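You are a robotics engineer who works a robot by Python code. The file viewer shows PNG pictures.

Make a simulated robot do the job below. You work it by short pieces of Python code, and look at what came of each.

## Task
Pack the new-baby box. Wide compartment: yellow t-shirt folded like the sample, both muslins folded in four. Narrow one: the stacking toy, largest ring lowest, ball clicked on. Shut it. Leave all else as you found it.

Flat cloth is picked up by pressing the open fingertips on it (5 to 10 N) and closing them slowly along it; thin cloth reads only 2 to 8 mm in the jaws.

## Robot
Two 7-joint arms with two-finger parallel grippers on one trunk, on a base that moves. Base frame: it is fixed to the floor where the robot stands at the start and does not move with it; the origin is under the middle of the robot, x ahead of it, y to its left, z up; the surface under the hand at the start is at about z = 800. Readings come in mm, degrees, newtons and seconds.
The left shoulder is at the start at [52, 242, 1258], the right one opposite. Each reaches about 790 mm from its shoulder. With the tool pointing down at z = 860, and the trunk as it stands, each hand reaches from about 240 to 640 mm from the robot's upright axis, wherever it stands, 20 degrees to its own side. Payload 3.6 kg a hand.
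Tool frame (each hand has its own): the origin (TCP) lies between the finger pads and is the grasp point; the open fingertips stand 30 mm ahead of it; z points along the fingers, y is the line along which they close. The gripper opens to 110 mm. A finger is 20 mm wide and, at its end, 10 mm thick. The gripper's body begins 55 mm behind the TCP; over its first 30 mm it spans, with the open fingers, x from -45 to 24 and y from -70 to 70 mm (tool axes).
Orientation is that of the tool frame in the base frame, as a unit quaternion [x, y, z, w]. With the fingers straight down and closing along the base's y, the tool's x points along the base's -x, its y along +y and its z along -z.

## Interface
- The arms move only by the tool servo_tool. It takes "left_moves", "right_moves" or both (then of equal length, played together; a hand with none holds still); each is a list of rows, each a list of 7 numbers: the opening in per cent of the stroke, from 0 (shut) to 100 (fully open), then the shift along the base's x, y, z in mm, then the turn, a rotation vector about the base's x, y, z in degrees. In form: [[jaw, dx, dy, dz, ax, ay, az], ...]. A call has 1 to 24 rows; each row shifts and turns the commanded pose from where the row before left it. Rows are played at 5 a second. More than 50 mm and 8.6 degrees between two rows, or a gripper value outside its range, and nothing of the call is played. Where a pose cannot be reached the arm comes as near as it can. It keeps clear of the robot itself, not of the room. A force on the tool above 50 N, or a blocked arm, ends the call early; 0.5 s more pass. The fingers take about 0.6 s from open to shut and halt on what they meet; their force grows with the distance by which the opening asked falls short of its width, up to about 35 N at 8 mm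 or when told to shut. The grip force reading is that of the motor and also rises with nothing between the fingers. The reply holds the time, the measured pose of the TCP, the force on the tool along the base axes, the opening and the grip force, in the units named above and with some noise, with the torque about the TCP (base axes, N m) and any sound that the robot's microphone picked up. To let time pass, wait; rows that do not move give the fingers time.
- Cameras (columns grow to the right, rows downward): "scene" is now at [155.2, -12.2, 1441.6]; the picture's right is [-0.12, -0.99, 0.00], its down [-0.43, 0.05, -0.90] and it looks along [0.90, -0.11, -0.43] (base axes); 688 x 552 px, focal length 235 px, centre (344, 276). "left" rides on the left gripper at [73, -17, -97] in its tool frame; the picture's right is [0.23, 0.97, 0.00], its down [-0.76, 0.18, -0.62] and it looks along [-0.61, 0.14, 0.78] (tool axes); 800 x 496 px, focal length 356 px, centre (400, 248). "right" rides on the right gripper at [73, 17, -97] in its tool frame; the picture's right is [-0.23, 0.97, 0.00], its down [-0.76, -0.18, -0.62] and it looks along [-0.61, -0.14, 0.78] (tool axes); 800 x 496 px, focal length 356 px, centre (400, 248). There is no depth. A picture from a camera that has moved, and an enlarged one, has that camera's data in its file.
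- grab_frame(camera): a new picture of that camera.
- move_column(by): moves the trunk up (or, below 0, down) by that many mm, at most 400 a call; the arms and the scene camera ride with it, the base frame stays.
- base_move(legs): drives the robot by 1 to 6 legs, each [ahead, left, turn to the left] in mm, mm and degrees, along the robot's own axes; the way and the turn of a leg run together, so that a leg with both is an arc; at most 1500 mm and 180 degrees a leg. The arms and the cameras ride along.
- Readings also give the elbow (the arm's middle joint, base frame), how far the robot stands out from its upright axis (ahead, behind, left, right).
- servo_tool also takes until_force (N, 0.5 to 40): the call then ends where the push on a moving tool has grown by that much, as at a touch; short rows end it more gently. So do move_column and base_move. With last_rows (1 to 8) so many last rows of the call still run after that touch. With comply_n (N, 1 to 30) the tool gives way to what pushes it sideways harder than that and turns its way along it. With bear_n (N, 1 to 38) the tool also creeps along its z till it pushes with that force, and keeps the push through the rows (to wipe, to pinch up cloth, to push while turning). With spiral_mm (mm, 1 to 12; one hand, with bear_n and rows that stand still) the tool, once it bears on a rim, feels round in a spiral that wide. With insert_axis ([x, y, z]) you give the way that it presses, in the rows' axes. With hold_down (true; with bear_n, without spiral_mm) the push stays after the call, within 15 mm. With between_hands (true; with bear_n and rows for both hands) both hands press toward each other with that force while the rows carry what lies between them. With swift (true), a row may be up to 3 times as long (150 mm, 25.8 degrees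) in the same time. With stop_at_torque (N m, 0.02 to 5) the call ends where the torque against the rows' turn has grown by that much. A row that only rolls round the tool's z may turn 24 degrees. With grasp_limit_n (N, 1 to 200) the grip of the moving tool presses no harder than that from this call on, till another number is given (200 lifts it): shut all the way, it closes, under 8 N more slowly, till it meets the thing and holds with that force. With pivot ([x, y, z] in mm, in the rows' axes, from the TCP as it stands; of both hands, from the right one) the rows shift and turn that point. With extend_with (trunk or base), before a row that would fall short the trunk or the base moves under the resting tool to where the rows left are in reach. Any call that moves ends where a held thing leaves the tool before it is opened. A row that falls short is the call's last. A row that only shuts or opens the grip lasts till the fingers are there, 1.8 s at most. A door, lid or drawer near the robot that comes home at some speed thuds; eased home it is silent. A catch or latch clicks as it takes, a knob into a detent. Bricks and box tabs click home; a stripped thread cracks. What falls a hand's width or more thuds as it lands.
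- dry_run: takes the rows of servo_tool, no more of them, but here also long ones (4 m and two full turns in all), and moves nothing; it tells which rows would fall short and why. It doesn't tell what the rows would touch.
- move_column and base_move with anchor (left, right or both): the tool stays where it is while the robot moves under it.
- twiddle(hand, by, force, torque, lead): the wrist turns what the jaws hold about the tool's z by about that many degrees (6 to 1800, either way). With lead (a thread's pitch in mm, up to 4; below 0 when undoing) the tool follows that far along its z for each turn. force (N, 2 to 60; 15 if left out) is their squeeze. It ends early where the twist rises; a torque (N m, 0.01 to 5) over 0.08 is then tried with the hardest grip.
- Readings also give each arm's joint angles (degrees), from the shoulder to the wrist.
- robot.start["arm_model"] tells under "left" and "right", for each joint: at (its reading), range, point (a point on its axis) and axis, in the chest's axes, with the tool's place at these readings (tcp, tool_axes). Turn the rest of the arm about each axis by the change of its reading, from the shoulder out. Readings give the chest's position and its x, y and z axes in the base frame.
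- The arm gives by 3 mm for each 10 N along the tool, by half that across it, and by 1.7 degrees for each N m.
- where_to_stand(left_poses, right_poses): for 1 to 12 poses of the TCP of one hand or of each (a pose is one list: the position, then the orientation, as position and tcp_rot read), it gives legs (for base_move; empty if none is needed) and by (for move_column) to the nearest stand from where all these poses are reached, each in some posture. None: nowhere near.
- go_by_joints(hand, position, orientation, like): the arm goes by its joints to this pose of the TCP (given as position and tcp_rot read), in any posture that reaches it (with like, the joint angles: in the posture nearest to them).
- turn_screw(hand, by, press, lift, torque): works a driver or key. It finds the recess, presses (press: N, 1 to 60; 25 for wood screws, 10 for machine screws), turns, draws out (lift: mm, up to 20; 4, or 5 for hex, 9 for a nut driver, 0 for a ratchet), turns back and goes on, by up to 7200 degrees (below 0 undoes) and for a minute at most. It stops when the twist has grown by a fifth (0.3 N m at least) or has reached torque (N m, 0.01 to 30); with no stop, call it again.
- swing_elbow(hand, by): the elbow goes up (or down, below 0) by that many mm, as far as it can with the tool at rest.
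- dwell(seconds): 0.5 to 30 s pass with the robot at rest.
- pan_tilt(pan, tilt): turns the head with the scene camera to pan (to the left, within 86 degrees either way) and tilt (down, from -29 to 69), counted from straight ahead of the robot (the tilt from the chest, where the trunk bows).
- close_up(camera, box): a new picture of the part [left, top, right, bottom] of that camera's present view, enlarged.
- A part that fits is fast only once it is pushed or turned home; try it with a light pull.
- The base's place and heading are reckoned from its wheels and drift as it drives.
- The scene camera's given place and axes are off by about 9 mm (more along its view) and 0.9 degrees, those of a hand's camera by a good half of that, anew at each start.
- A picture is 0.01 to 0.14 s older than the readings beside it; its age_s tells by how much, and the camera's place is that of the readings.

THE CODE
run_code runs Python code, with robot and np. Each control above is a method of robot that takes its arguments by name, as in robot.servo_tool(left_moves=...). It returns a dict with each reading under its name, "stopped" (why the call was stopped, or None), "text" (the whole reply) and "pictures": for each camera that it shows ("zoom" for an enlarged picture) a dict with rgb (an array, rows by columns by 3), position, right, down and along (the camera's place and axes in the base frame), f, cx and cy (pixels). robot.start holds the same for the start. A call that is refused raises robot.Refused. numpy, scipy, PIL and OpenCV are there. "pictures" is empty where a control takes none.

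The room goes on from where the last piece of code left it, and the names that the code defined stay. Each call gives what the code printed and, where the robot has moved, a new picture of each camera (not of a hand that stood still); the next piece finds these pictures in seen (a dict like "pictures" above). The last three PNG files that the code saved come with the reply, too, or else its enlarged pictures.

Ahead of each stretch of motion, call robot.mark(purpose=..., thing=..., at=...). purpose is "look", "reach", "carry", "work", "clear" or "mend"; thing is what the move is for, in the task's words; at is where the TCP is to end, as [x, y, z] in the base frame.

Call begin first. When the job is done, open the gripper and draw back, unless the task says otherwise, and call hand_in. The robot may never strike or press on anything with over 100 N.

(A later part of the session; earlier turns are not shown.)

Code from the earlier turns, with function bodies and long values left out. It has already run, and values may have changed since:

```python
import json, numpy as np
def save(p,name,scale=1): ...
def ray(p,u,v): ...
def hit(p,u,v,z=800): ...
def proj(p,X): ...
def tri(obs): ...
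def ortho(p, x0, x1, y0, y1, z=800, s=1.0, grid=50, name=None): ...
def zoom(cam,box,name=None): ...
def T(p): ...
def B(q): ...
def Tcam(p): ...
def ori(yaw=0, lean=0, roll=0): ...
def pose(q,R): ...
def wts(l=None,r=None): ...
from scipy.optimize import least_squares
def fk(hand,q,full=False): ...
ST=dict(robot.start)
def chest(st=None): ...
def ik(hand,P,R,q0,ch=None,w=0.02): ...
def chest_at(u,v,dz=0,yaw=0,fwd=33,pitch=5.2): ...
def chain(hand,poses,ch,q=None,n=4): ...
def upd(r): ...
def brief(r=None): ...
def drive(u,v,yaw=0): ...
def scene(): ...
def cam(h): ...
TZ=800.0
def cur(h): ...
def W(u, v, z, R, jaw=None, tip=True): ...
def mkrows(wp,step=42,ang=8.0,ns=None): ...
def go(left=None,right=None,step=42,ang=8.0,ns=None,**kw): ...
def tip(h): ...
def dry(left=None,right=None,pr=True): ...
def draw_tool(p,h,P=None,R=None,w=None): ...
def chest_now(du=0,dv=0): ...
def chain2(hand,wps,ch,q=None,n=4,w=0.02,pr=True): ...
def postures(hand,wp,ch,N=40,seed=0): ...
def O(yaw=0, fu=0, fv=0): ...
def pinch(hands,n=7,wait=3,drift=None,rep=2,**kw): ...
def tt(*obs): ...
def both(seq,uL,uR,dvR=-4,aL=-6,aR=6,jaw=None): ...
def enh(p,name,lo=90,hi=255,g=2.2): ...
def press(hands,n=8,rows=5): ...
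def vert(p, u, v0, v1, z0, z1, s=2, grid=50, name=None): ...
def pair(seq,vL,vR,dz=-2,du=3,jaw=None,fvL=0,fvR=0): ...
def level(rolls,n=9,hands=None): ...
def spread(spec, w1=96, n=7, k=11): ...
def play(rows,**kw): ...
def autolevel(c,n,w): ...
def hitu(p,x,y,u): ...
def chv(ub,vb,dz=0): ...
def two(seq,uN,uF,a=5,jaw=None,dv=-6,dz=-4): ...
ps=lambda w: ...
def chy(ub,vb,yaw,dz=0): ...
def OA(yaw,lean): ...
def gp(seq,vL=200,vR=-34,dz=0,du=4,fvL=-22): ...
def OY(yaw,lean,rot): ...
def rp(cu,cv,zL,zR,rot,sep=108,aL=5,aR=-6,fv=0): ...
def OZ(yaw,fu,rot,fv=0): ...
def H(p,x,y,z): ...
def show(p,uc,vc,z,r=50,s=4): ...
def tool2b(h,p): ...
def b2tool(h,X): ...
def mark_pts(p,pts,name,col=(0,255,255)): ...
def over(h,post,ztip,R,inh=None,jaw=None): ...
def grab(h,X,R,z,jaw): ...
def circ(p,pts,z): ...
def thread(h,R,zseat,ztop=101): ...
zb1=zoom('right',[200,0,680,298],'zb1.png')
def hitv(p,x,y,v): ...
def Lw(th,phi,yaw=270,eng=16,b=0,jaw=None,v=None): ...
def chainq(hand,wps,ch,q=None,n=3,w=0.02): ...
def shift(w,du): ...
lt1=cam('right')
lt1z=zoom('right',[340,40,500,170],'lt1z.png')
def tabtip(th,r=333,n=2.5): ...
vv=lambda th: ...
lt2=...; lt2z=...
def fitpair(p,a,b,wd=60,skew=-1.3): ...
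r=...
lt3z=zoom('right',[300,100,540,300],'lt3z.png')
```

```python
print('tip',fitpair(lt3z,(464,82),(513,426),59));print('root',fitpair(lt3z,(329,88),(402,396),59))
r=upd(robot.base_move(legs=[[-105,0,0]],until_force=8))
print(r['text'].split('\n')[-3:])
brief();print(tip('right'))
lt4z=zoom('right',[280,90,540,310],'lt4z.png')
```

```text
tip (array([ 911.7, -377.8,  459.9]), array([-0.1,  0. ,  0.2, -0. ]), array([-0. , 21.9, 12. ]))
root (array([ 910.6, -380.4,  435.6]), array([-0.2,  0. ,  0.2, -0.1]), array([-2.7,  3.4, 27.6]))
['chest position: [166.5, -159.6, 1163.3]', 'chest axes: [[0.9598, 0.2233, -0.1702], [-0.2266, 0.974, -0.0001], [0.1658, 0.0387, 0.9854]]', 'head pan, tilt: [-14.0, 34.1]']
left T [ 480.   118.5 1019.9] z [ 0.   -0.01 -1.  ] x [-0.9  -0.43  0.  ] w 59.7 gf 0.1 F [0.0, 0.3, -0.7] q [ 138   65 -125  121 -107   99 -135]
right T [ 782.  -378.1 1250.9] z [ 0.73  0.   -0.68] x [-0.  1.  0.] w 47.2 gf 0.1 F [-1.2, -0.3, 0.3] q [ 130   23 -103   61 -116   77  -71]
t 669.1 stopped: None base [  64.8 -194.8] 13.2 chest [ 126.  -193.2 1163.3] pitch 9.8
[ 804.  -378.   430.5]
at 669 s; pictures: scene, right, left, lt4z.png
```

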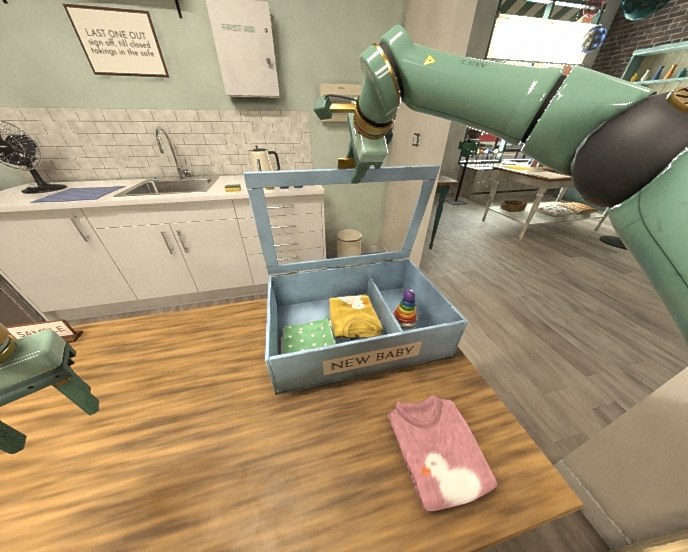

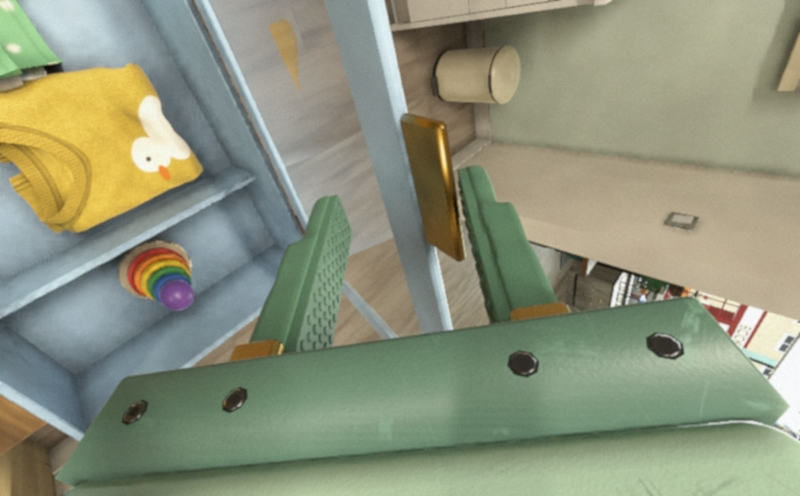

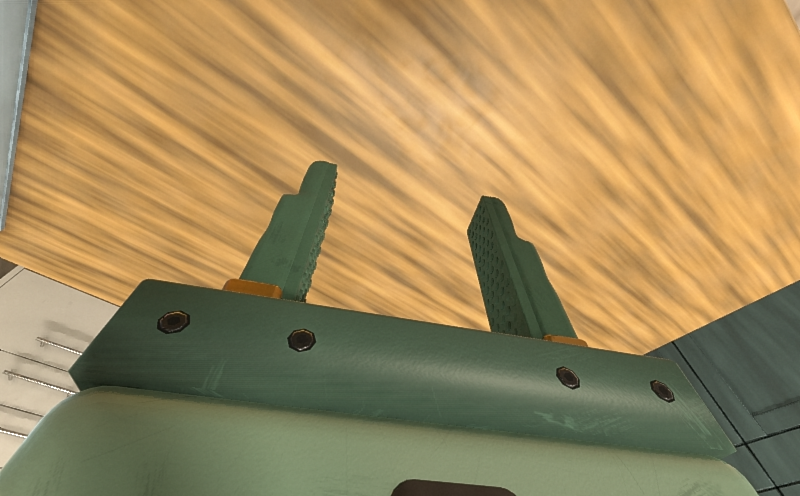

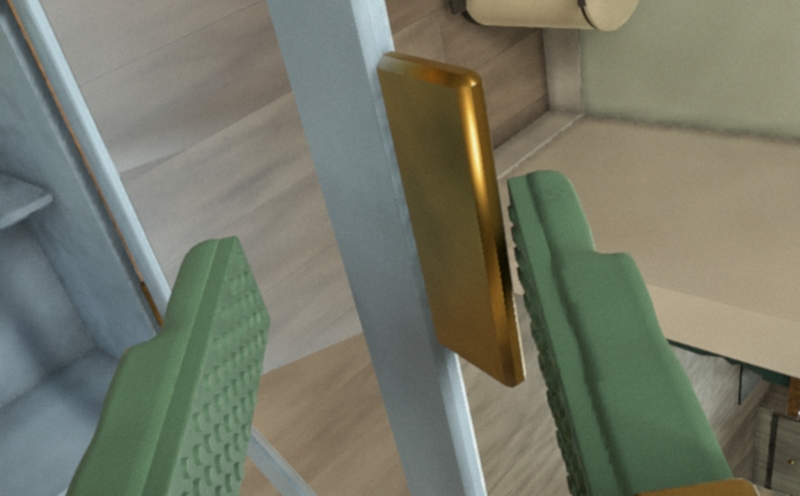

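```python
print('tip',fitpair(lt4z,(471,77),(515,386),59))
s5=scene();print('scene now FR',H(s5,467,321,126),'FL',H(s5,268,360,126))
zq=zoom('scene',[430,300,490,348],'zq.png')
def cage(th,eng=19,marg=9):
    phi=43+(53-43)*np.clip((76-th)/76,0,1);d=np.radians(th-phi)
    w=max(eng*abs(np.tan(d))+6/np.cos(d)+marg,20)
    b=w/2-3 if d>=0 else w/2-eng*abs(np.tan(d))-3/np.cos(d)
    return Lw(th,phi,eng=eng,b=b,jaw=w,v=vv(th)-1)
for th in (76,70,60,50,40,30,20,10,4,0,-2): w=cage(th);print(th,(T(w[0]+w[1].apply([0,0,30]))-[0,0,TZ]).round(),round(w[2]*1.1))
dry(right=[cage(th) for th in (70,60,50,40,30,20,10,4,0,-3)])
```

```text
tip (array([ 809.4, -377. ,  454.2]), array([-0.7,  0.1,  0.9, -0.1]), array([ 1. , 21.1, 17.8]))
scene now FR [ 569.4 -599.1] FL [ 572.1 -141.2]
76 [ 808. -377.  430.] 28
70 [ 775. -376.  422.] 25
60 [ 724. -375.  399.] 20
50 [ 675. -374.  366.] 20
40 [ 636. -374.  327.] 20
30 [ 604. -373.  282.] 22
20 [ 580. -372.  230.] 27
10 [ 567. -371.  176.] 34
4 [ 564. -370.  142.] 40
0 [ 564. -370.  120.] 44
-2 [ 565. -370.  109.] 47
every row is in reach
at 669 s; pictures: scene, zq.png
```

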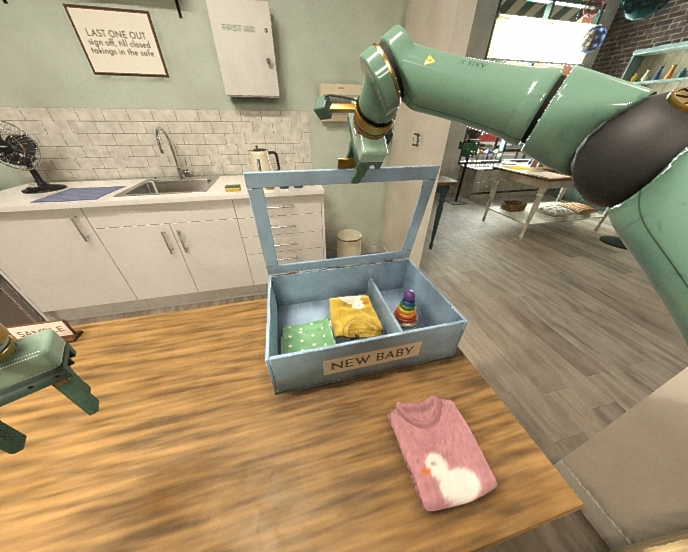

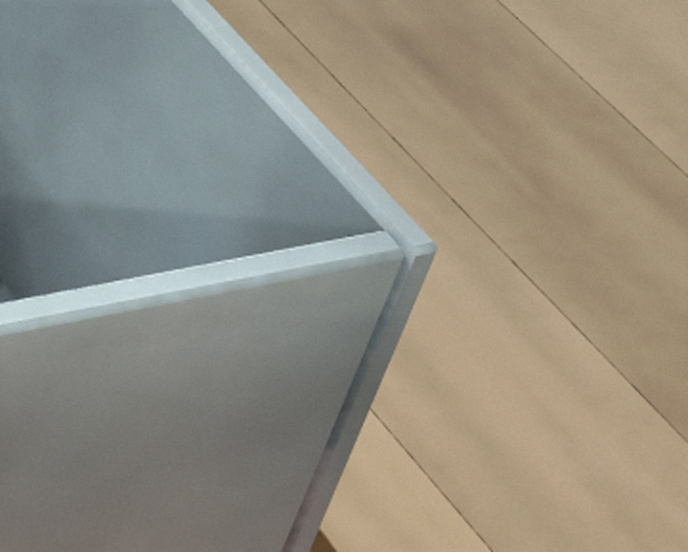

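```python
wr=[cage(th) for th in (73,68,63,58,53,48,43,39,35)]
r=go(right=wr,step=17)
brief();print(tip('right'))
lt5z=zoom('right',[280,70,540,310],'lt5z.png')
```

```text
left T [ 479.7  118.4 1020.2] z [ 0.   -0.01 -1.  ] x [-0.9  -0.43  0.  ] w 59.7 gf 0.0 F [-0.1, 0.5, -0.5] q [ 138   65 -125  121 -107   99 -135]
right T [ 597.7 -373.3 1128.1] z [ 0.67  0.   -0.74] x [0.   1.   0.01] w 21.4 gf 0.8 F [-1.8, -0.7, -0.5] q [ 134   45 -108  120 -132   86  -36]
t 672.9 stopped: None base [  64.9 -194.8] 13.2 chest [ 125.6 -193.3 1163.3] pitch 9.8
[ 617.8 -373.1  305.8]
at 673 s; pictures: scene, right, lt5z.png
```

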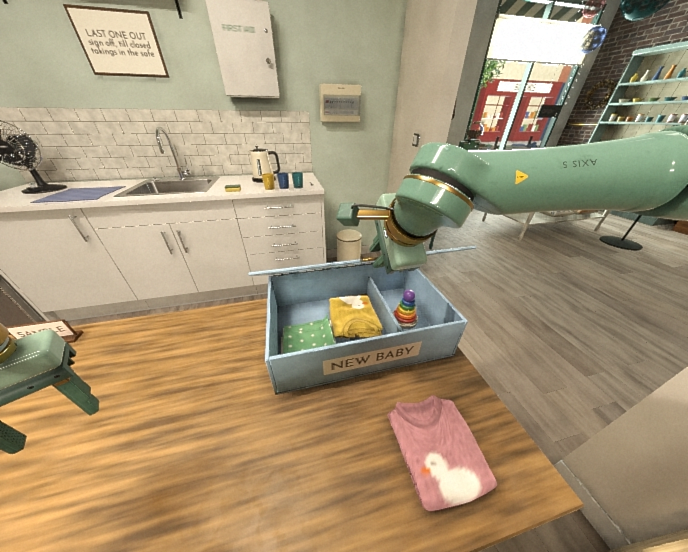

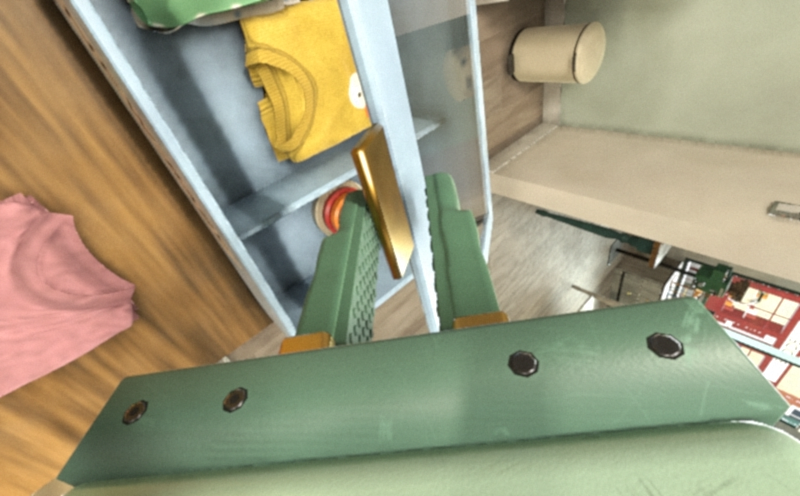

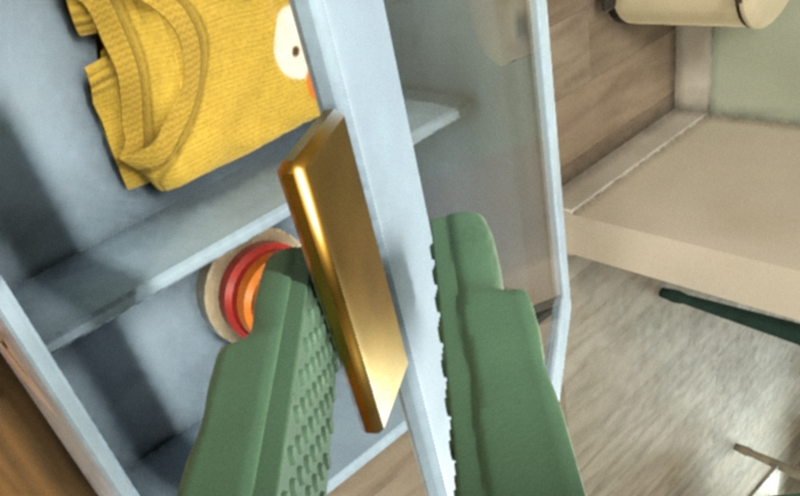

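```python
print('tip',fitpair(lt5z,(288,168),(372,431),59), tabtip(34))
def cage2(th,eng=18,marg=8):
    phi=43+(53-43)*np.clip((76-th)/76,0,1);d=np.radians(th-phi)
    w=max(eng*abs(np.tan(d))+8/np.cos(d)+marg,21)
    return Lw(th,phi,eng=eng,b=-w/2+3,jaw=w,v=vv(th)-1)
ths=(31,27,23,19,15,11,8,5.5)
for th in ths+(0,): w=cage2(th);print(th,(T(w[0]+w[1].apply([0,0,30]))-[0,0,TZ]).round(),round(w[2]*1.1))
t=dry(right=[cage2(th) for th in ths+(0,-2)])
if 'short' not in t:
    r=go(right=[cage2(th) for th in ths],step=[14,14,14,13,12,12,10,8])
brief();print(tip('right'))
lt6z=zoom('right',[240,70,560,310],'lt6z.png')
```

```text
tip (array([ 602.3, -373.7,  310.9]), array([ 1.2, -0.4, -1.5,  0.5]), array([-0.5, -8.1, 15.8])) [604.8284706  316.28383079]
31 [ 613. -373.  293.] 22
27 [ 602. -372.  274.] 24
23 [ 593. -372.  253.] 26
19 [ 586. -372.  232.] 28
15 [ 580. -371.  210.] 31
11 [ 575. -371.  189.] 34
8 [ 573. -371.  172.] 36
5.5 [ 572. -370.  158.] 39
0 [ 573. -370.  128.] 45
every row is in reach
left T [ 479.5  118.4 1020.2] z [ 0.   -0.01 -1.  ] x [-0.9  -0.43  0.  ] w 59.7 gf 0.2 F [-0.1, 0.2, -0.7] q [ 138   66 -125  121 -107   99 -135]
right T [ 553.8 -370.9  980.9] z [ 0.61 -0.   -0.79] x [ 0.  1. -0.] w 39.0 gf 1.3 F [-3.6, -0.6, -1.4] q [ 120   45 -118  131 -152   84  -17]
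t 676.3 stopped: None base [  64.9 -194.8] 13.2 chest [ 125.8 -193.3 1162.1] pitch 9.8
[ 572.  -371.   157.1]
at 676 s; pictures: scene, right, lt6z.png
```

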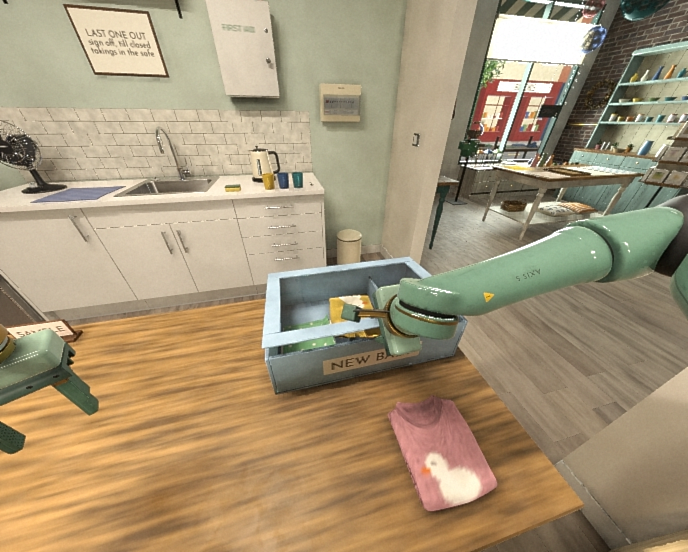

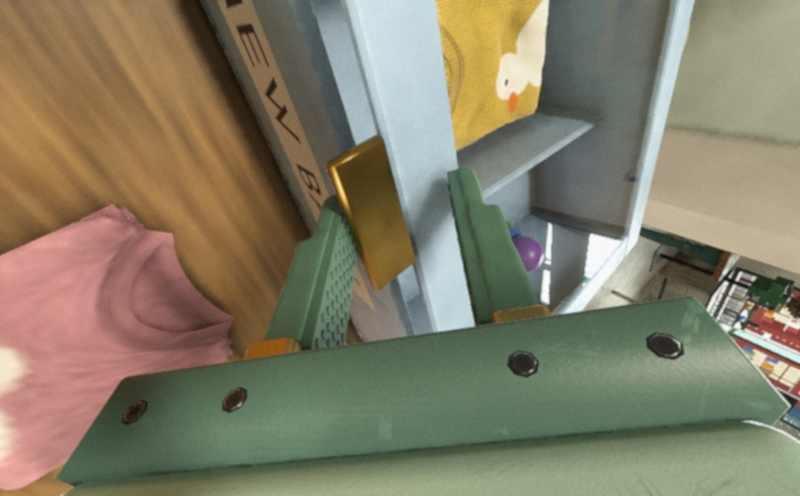

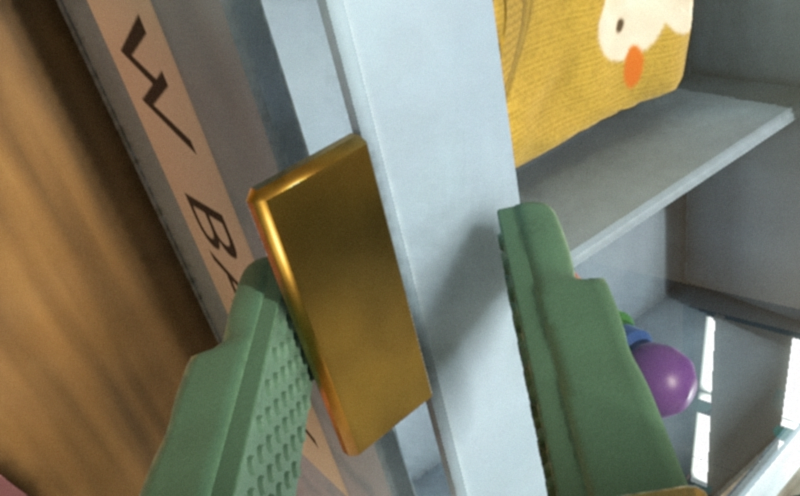

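```python
R3=cur('right')[1]
r=go(right=[W(571,-370,138,R3,39),W(570.5,-370,112,R3,39)],step=[5,2.6],until_force=8)
print(r['text'].split('\n')[-2:])
brief();print(tip('right'))
lt7z=zoom('right',[240,20,560,310],'lt7z.png')
zs=zoom('scene',[250,245,480,405],'zs.png')
```

```text
>> stopped in row 14 (right hand): the force on the tool changed by as much as was asked; the commanded pose now lies on the row's line, as far along as the tool got
['head pan, tilt: [-14.0, 34.1]', "stopped in row 14 (right hand): the force on the tool changed by as much as was asked; the commanded pose now lies on the row's line, as far along as the tool got"]
left T [ 479.4  118.2 1020.1] z [ 0.   -0.01 -1.  ] x [-0.9  -0.43  0.  ] w 59.7 gf 0.0 F [-0.6, 0.0, -0.6] q [ 138   66 -125  121 -107   99 -135]
right T [ 554.  -369.5  946.6] z [ 0.61 -0.   -0.79] x [ 0.  1. -0.] w 39.0 gf 0.8 F [-2.0, -1.2, 2.7] q [ 115   43 -120  130 -159   83  -14]
t 679.6 stopped: stopped in row 14 (right hand): the force on the tool changed by as much as was asked; the commanded pose now lies on the row's line, as far along as the tool got base [  64.9 -194.8] 13.2 chest [ 125.7 -193.3 1162.1] pitch 9.8
[ 572.3 -369.6  122.9]
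at 680 s; pictures: scene, right, lt7z.png, zs.png
```

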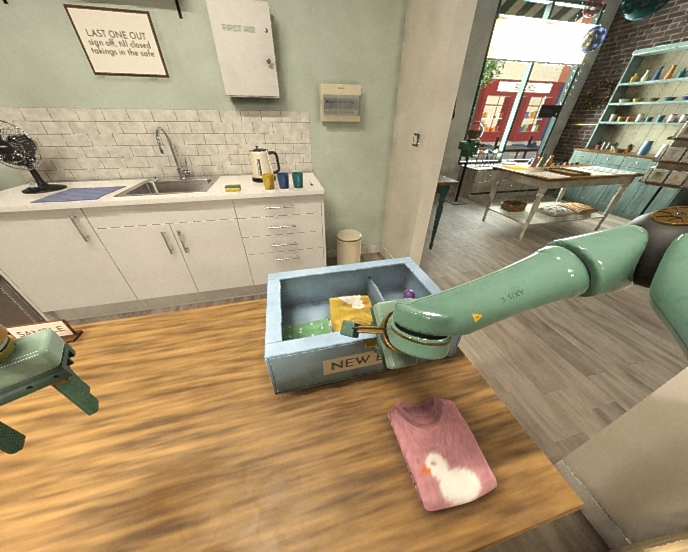

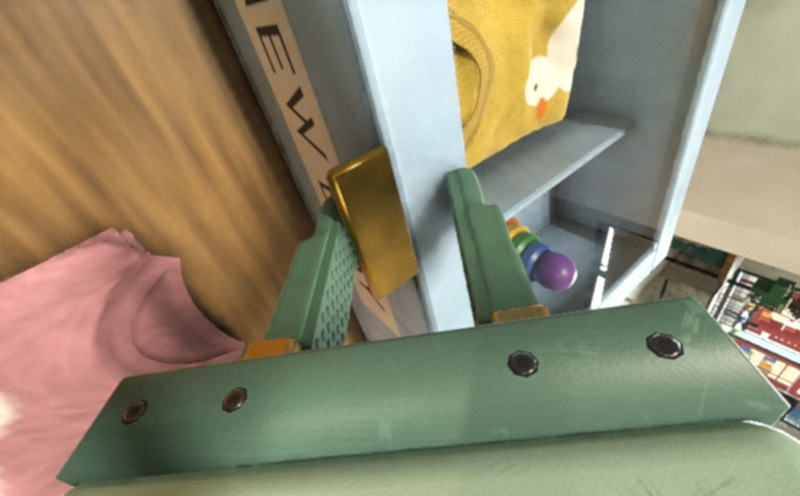

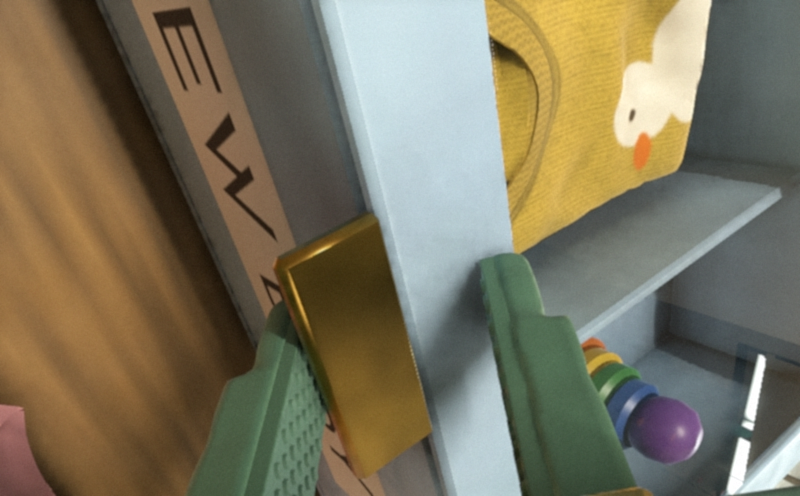

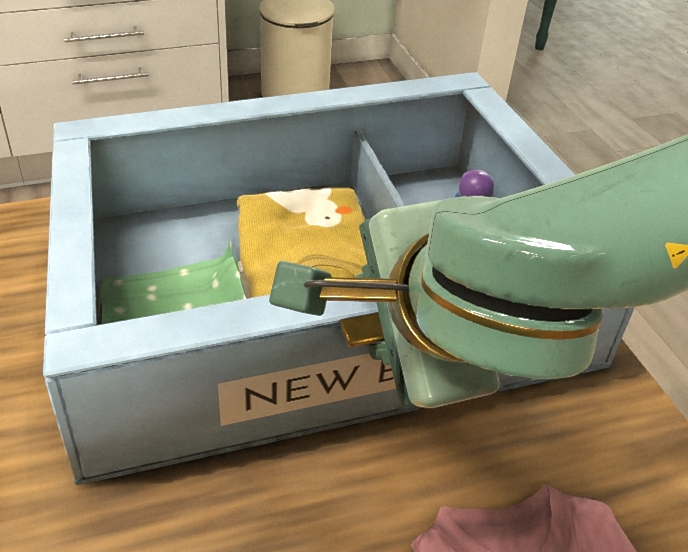

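```python
zg1=zoom('scene',[255,340,305,380],'zg1.png')
zg2=zoom('right',[300,0,430,170],'zg2.png')
zg3=zoom('left',[0,0,200,260],'zg3.png')
```

```text
at 680 s; pictures: zg1.png, zg2.png, zg3.png
```

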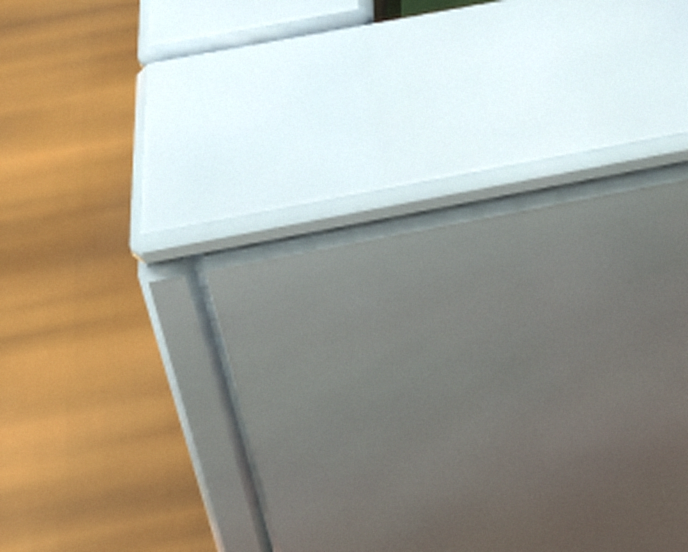

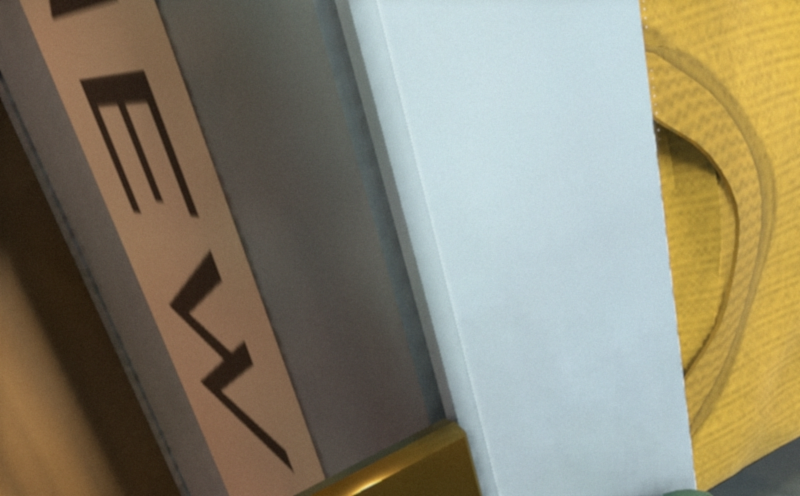

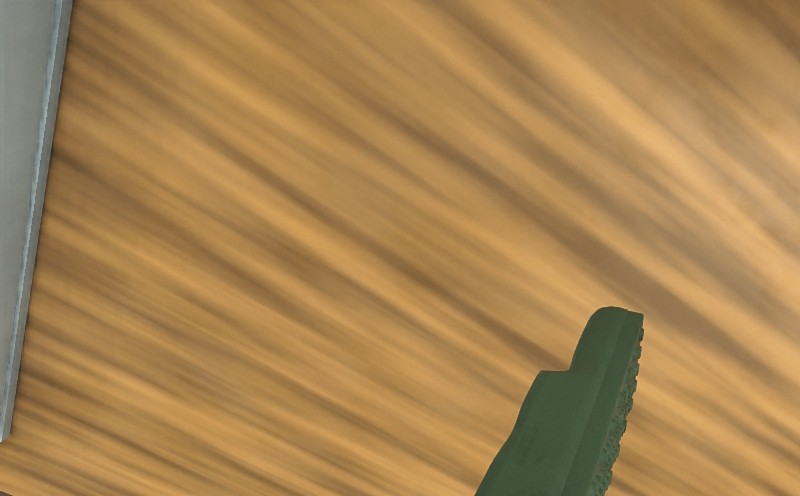

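```python
t0=tip('right');R3=cur('right')[1]
wr=[W(t0[0]-4,t0[1],t0[2]+6,R3,52),W(t0[0]-25,t0[1],t0[2]+33,R3,60),W(528,-380,205,O(270,28),70),W(505,-440,260,O(275,10),80)]
t=dry(right=wr)
robot.mark(purpose='clear',thing='box lid',at=[float(x) for x in wr[-1][0].round()])
if 'short' not in t: go(right=wr,step=[5,14,28,36])
brief()
zs=zoom('scene',[250,245,480,405],'zs.png')
```

```text
every row is in reach
left T [ 479.8  118.4 1019.9] z [ 0.   -0.01 -1.  ] x [-0.9  -0.43  0.  ] w 59.7 gf 0.0 F [-0.2, 0.0, -0.7] q [ 138   66 -125  121 -107   99 -135]
right T [ 498.8 -438.9 1089.5] z [ 0.16  0.   -0.99] x [-0.09  1.   -0.01] w 80.0 gf 0.0 F [-0.5, -0.4, 0.0] q [ 138   56 -112  122 -107  101  -65]
t 682.2 stopped: None base [  64.9 -194.8] 13.2 chest [ 126.1 -193.1 1162.1] pitch 9.8
at 682 s; pictures: scene, right, zs.png
```

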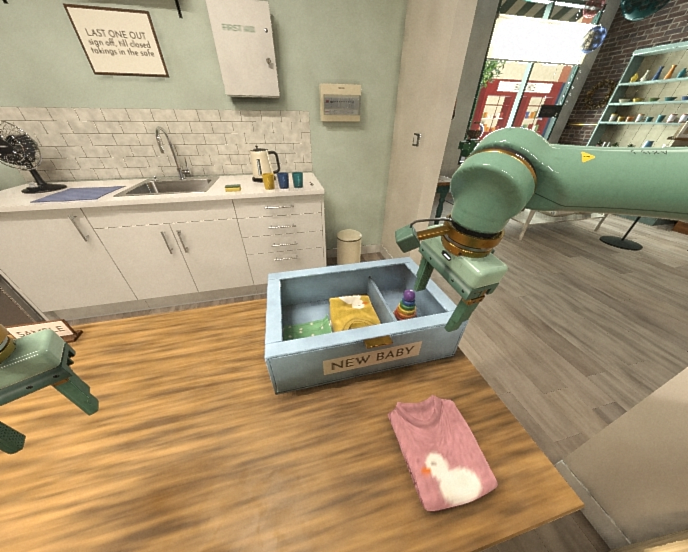

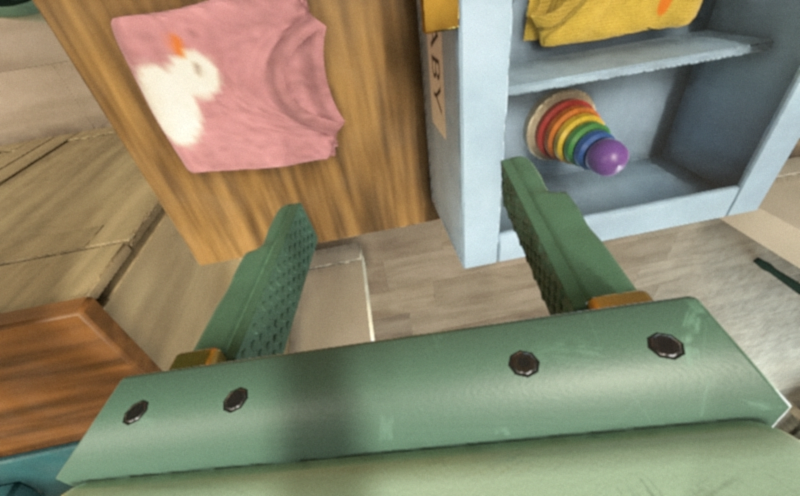

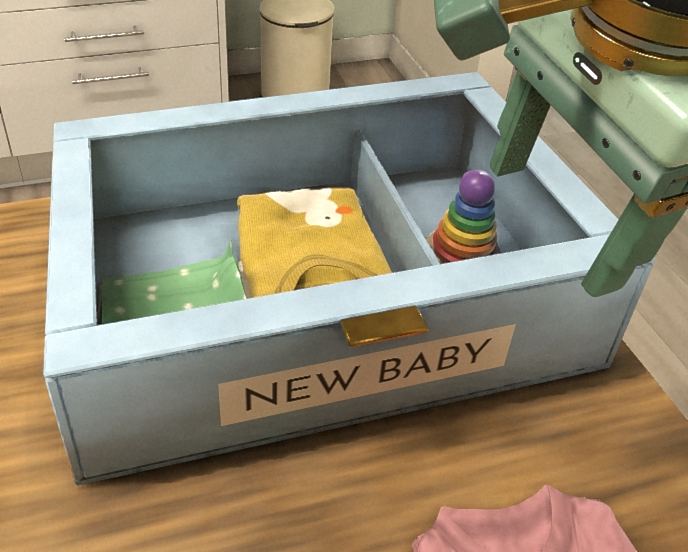

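```python
zg1=zoom('scene',[255,340,305,380],'zg1.png')
zg2=zoom('scene',[345,310,455,370],'zg2.png')
zg3=zoom('scene',[370,385,530,520],'zg3.png')
s=scene();print('box FL',H(s,268,360,126),'sample',H(s,440,455,10))
```

```text
box FL [ 571.6 -141.4] sample [ 375.5 -431.6]
at 682 s; pictures: zg1.png, zg2.png, zg3.png
```

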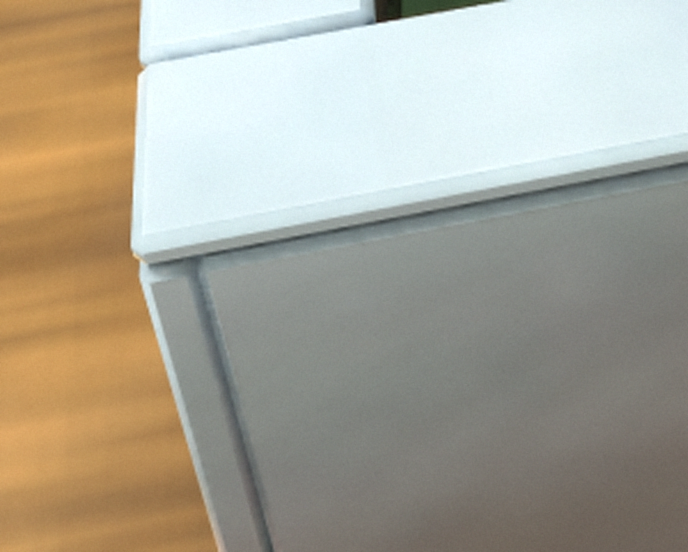

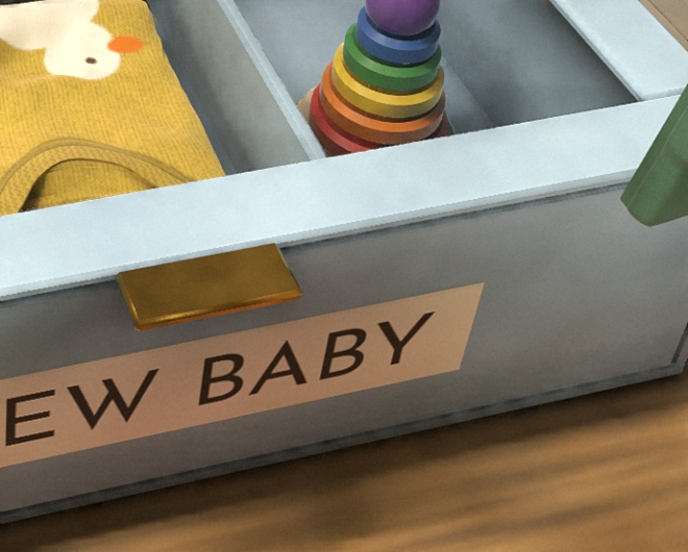

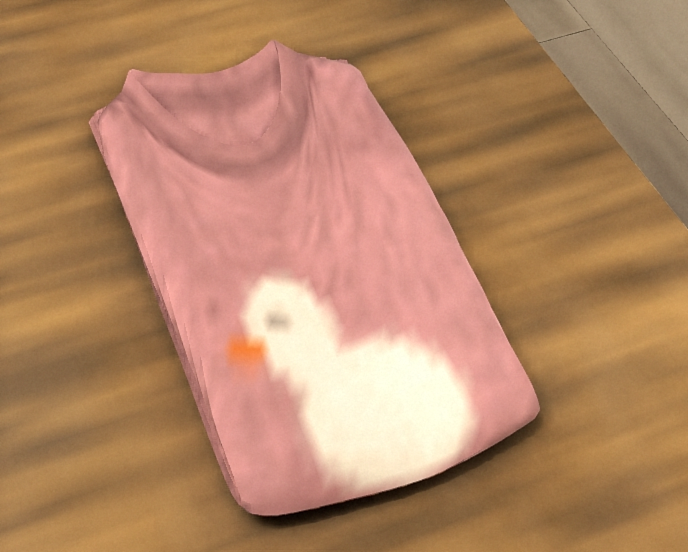

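Request:
hand_in()

```text
Handed in.
```

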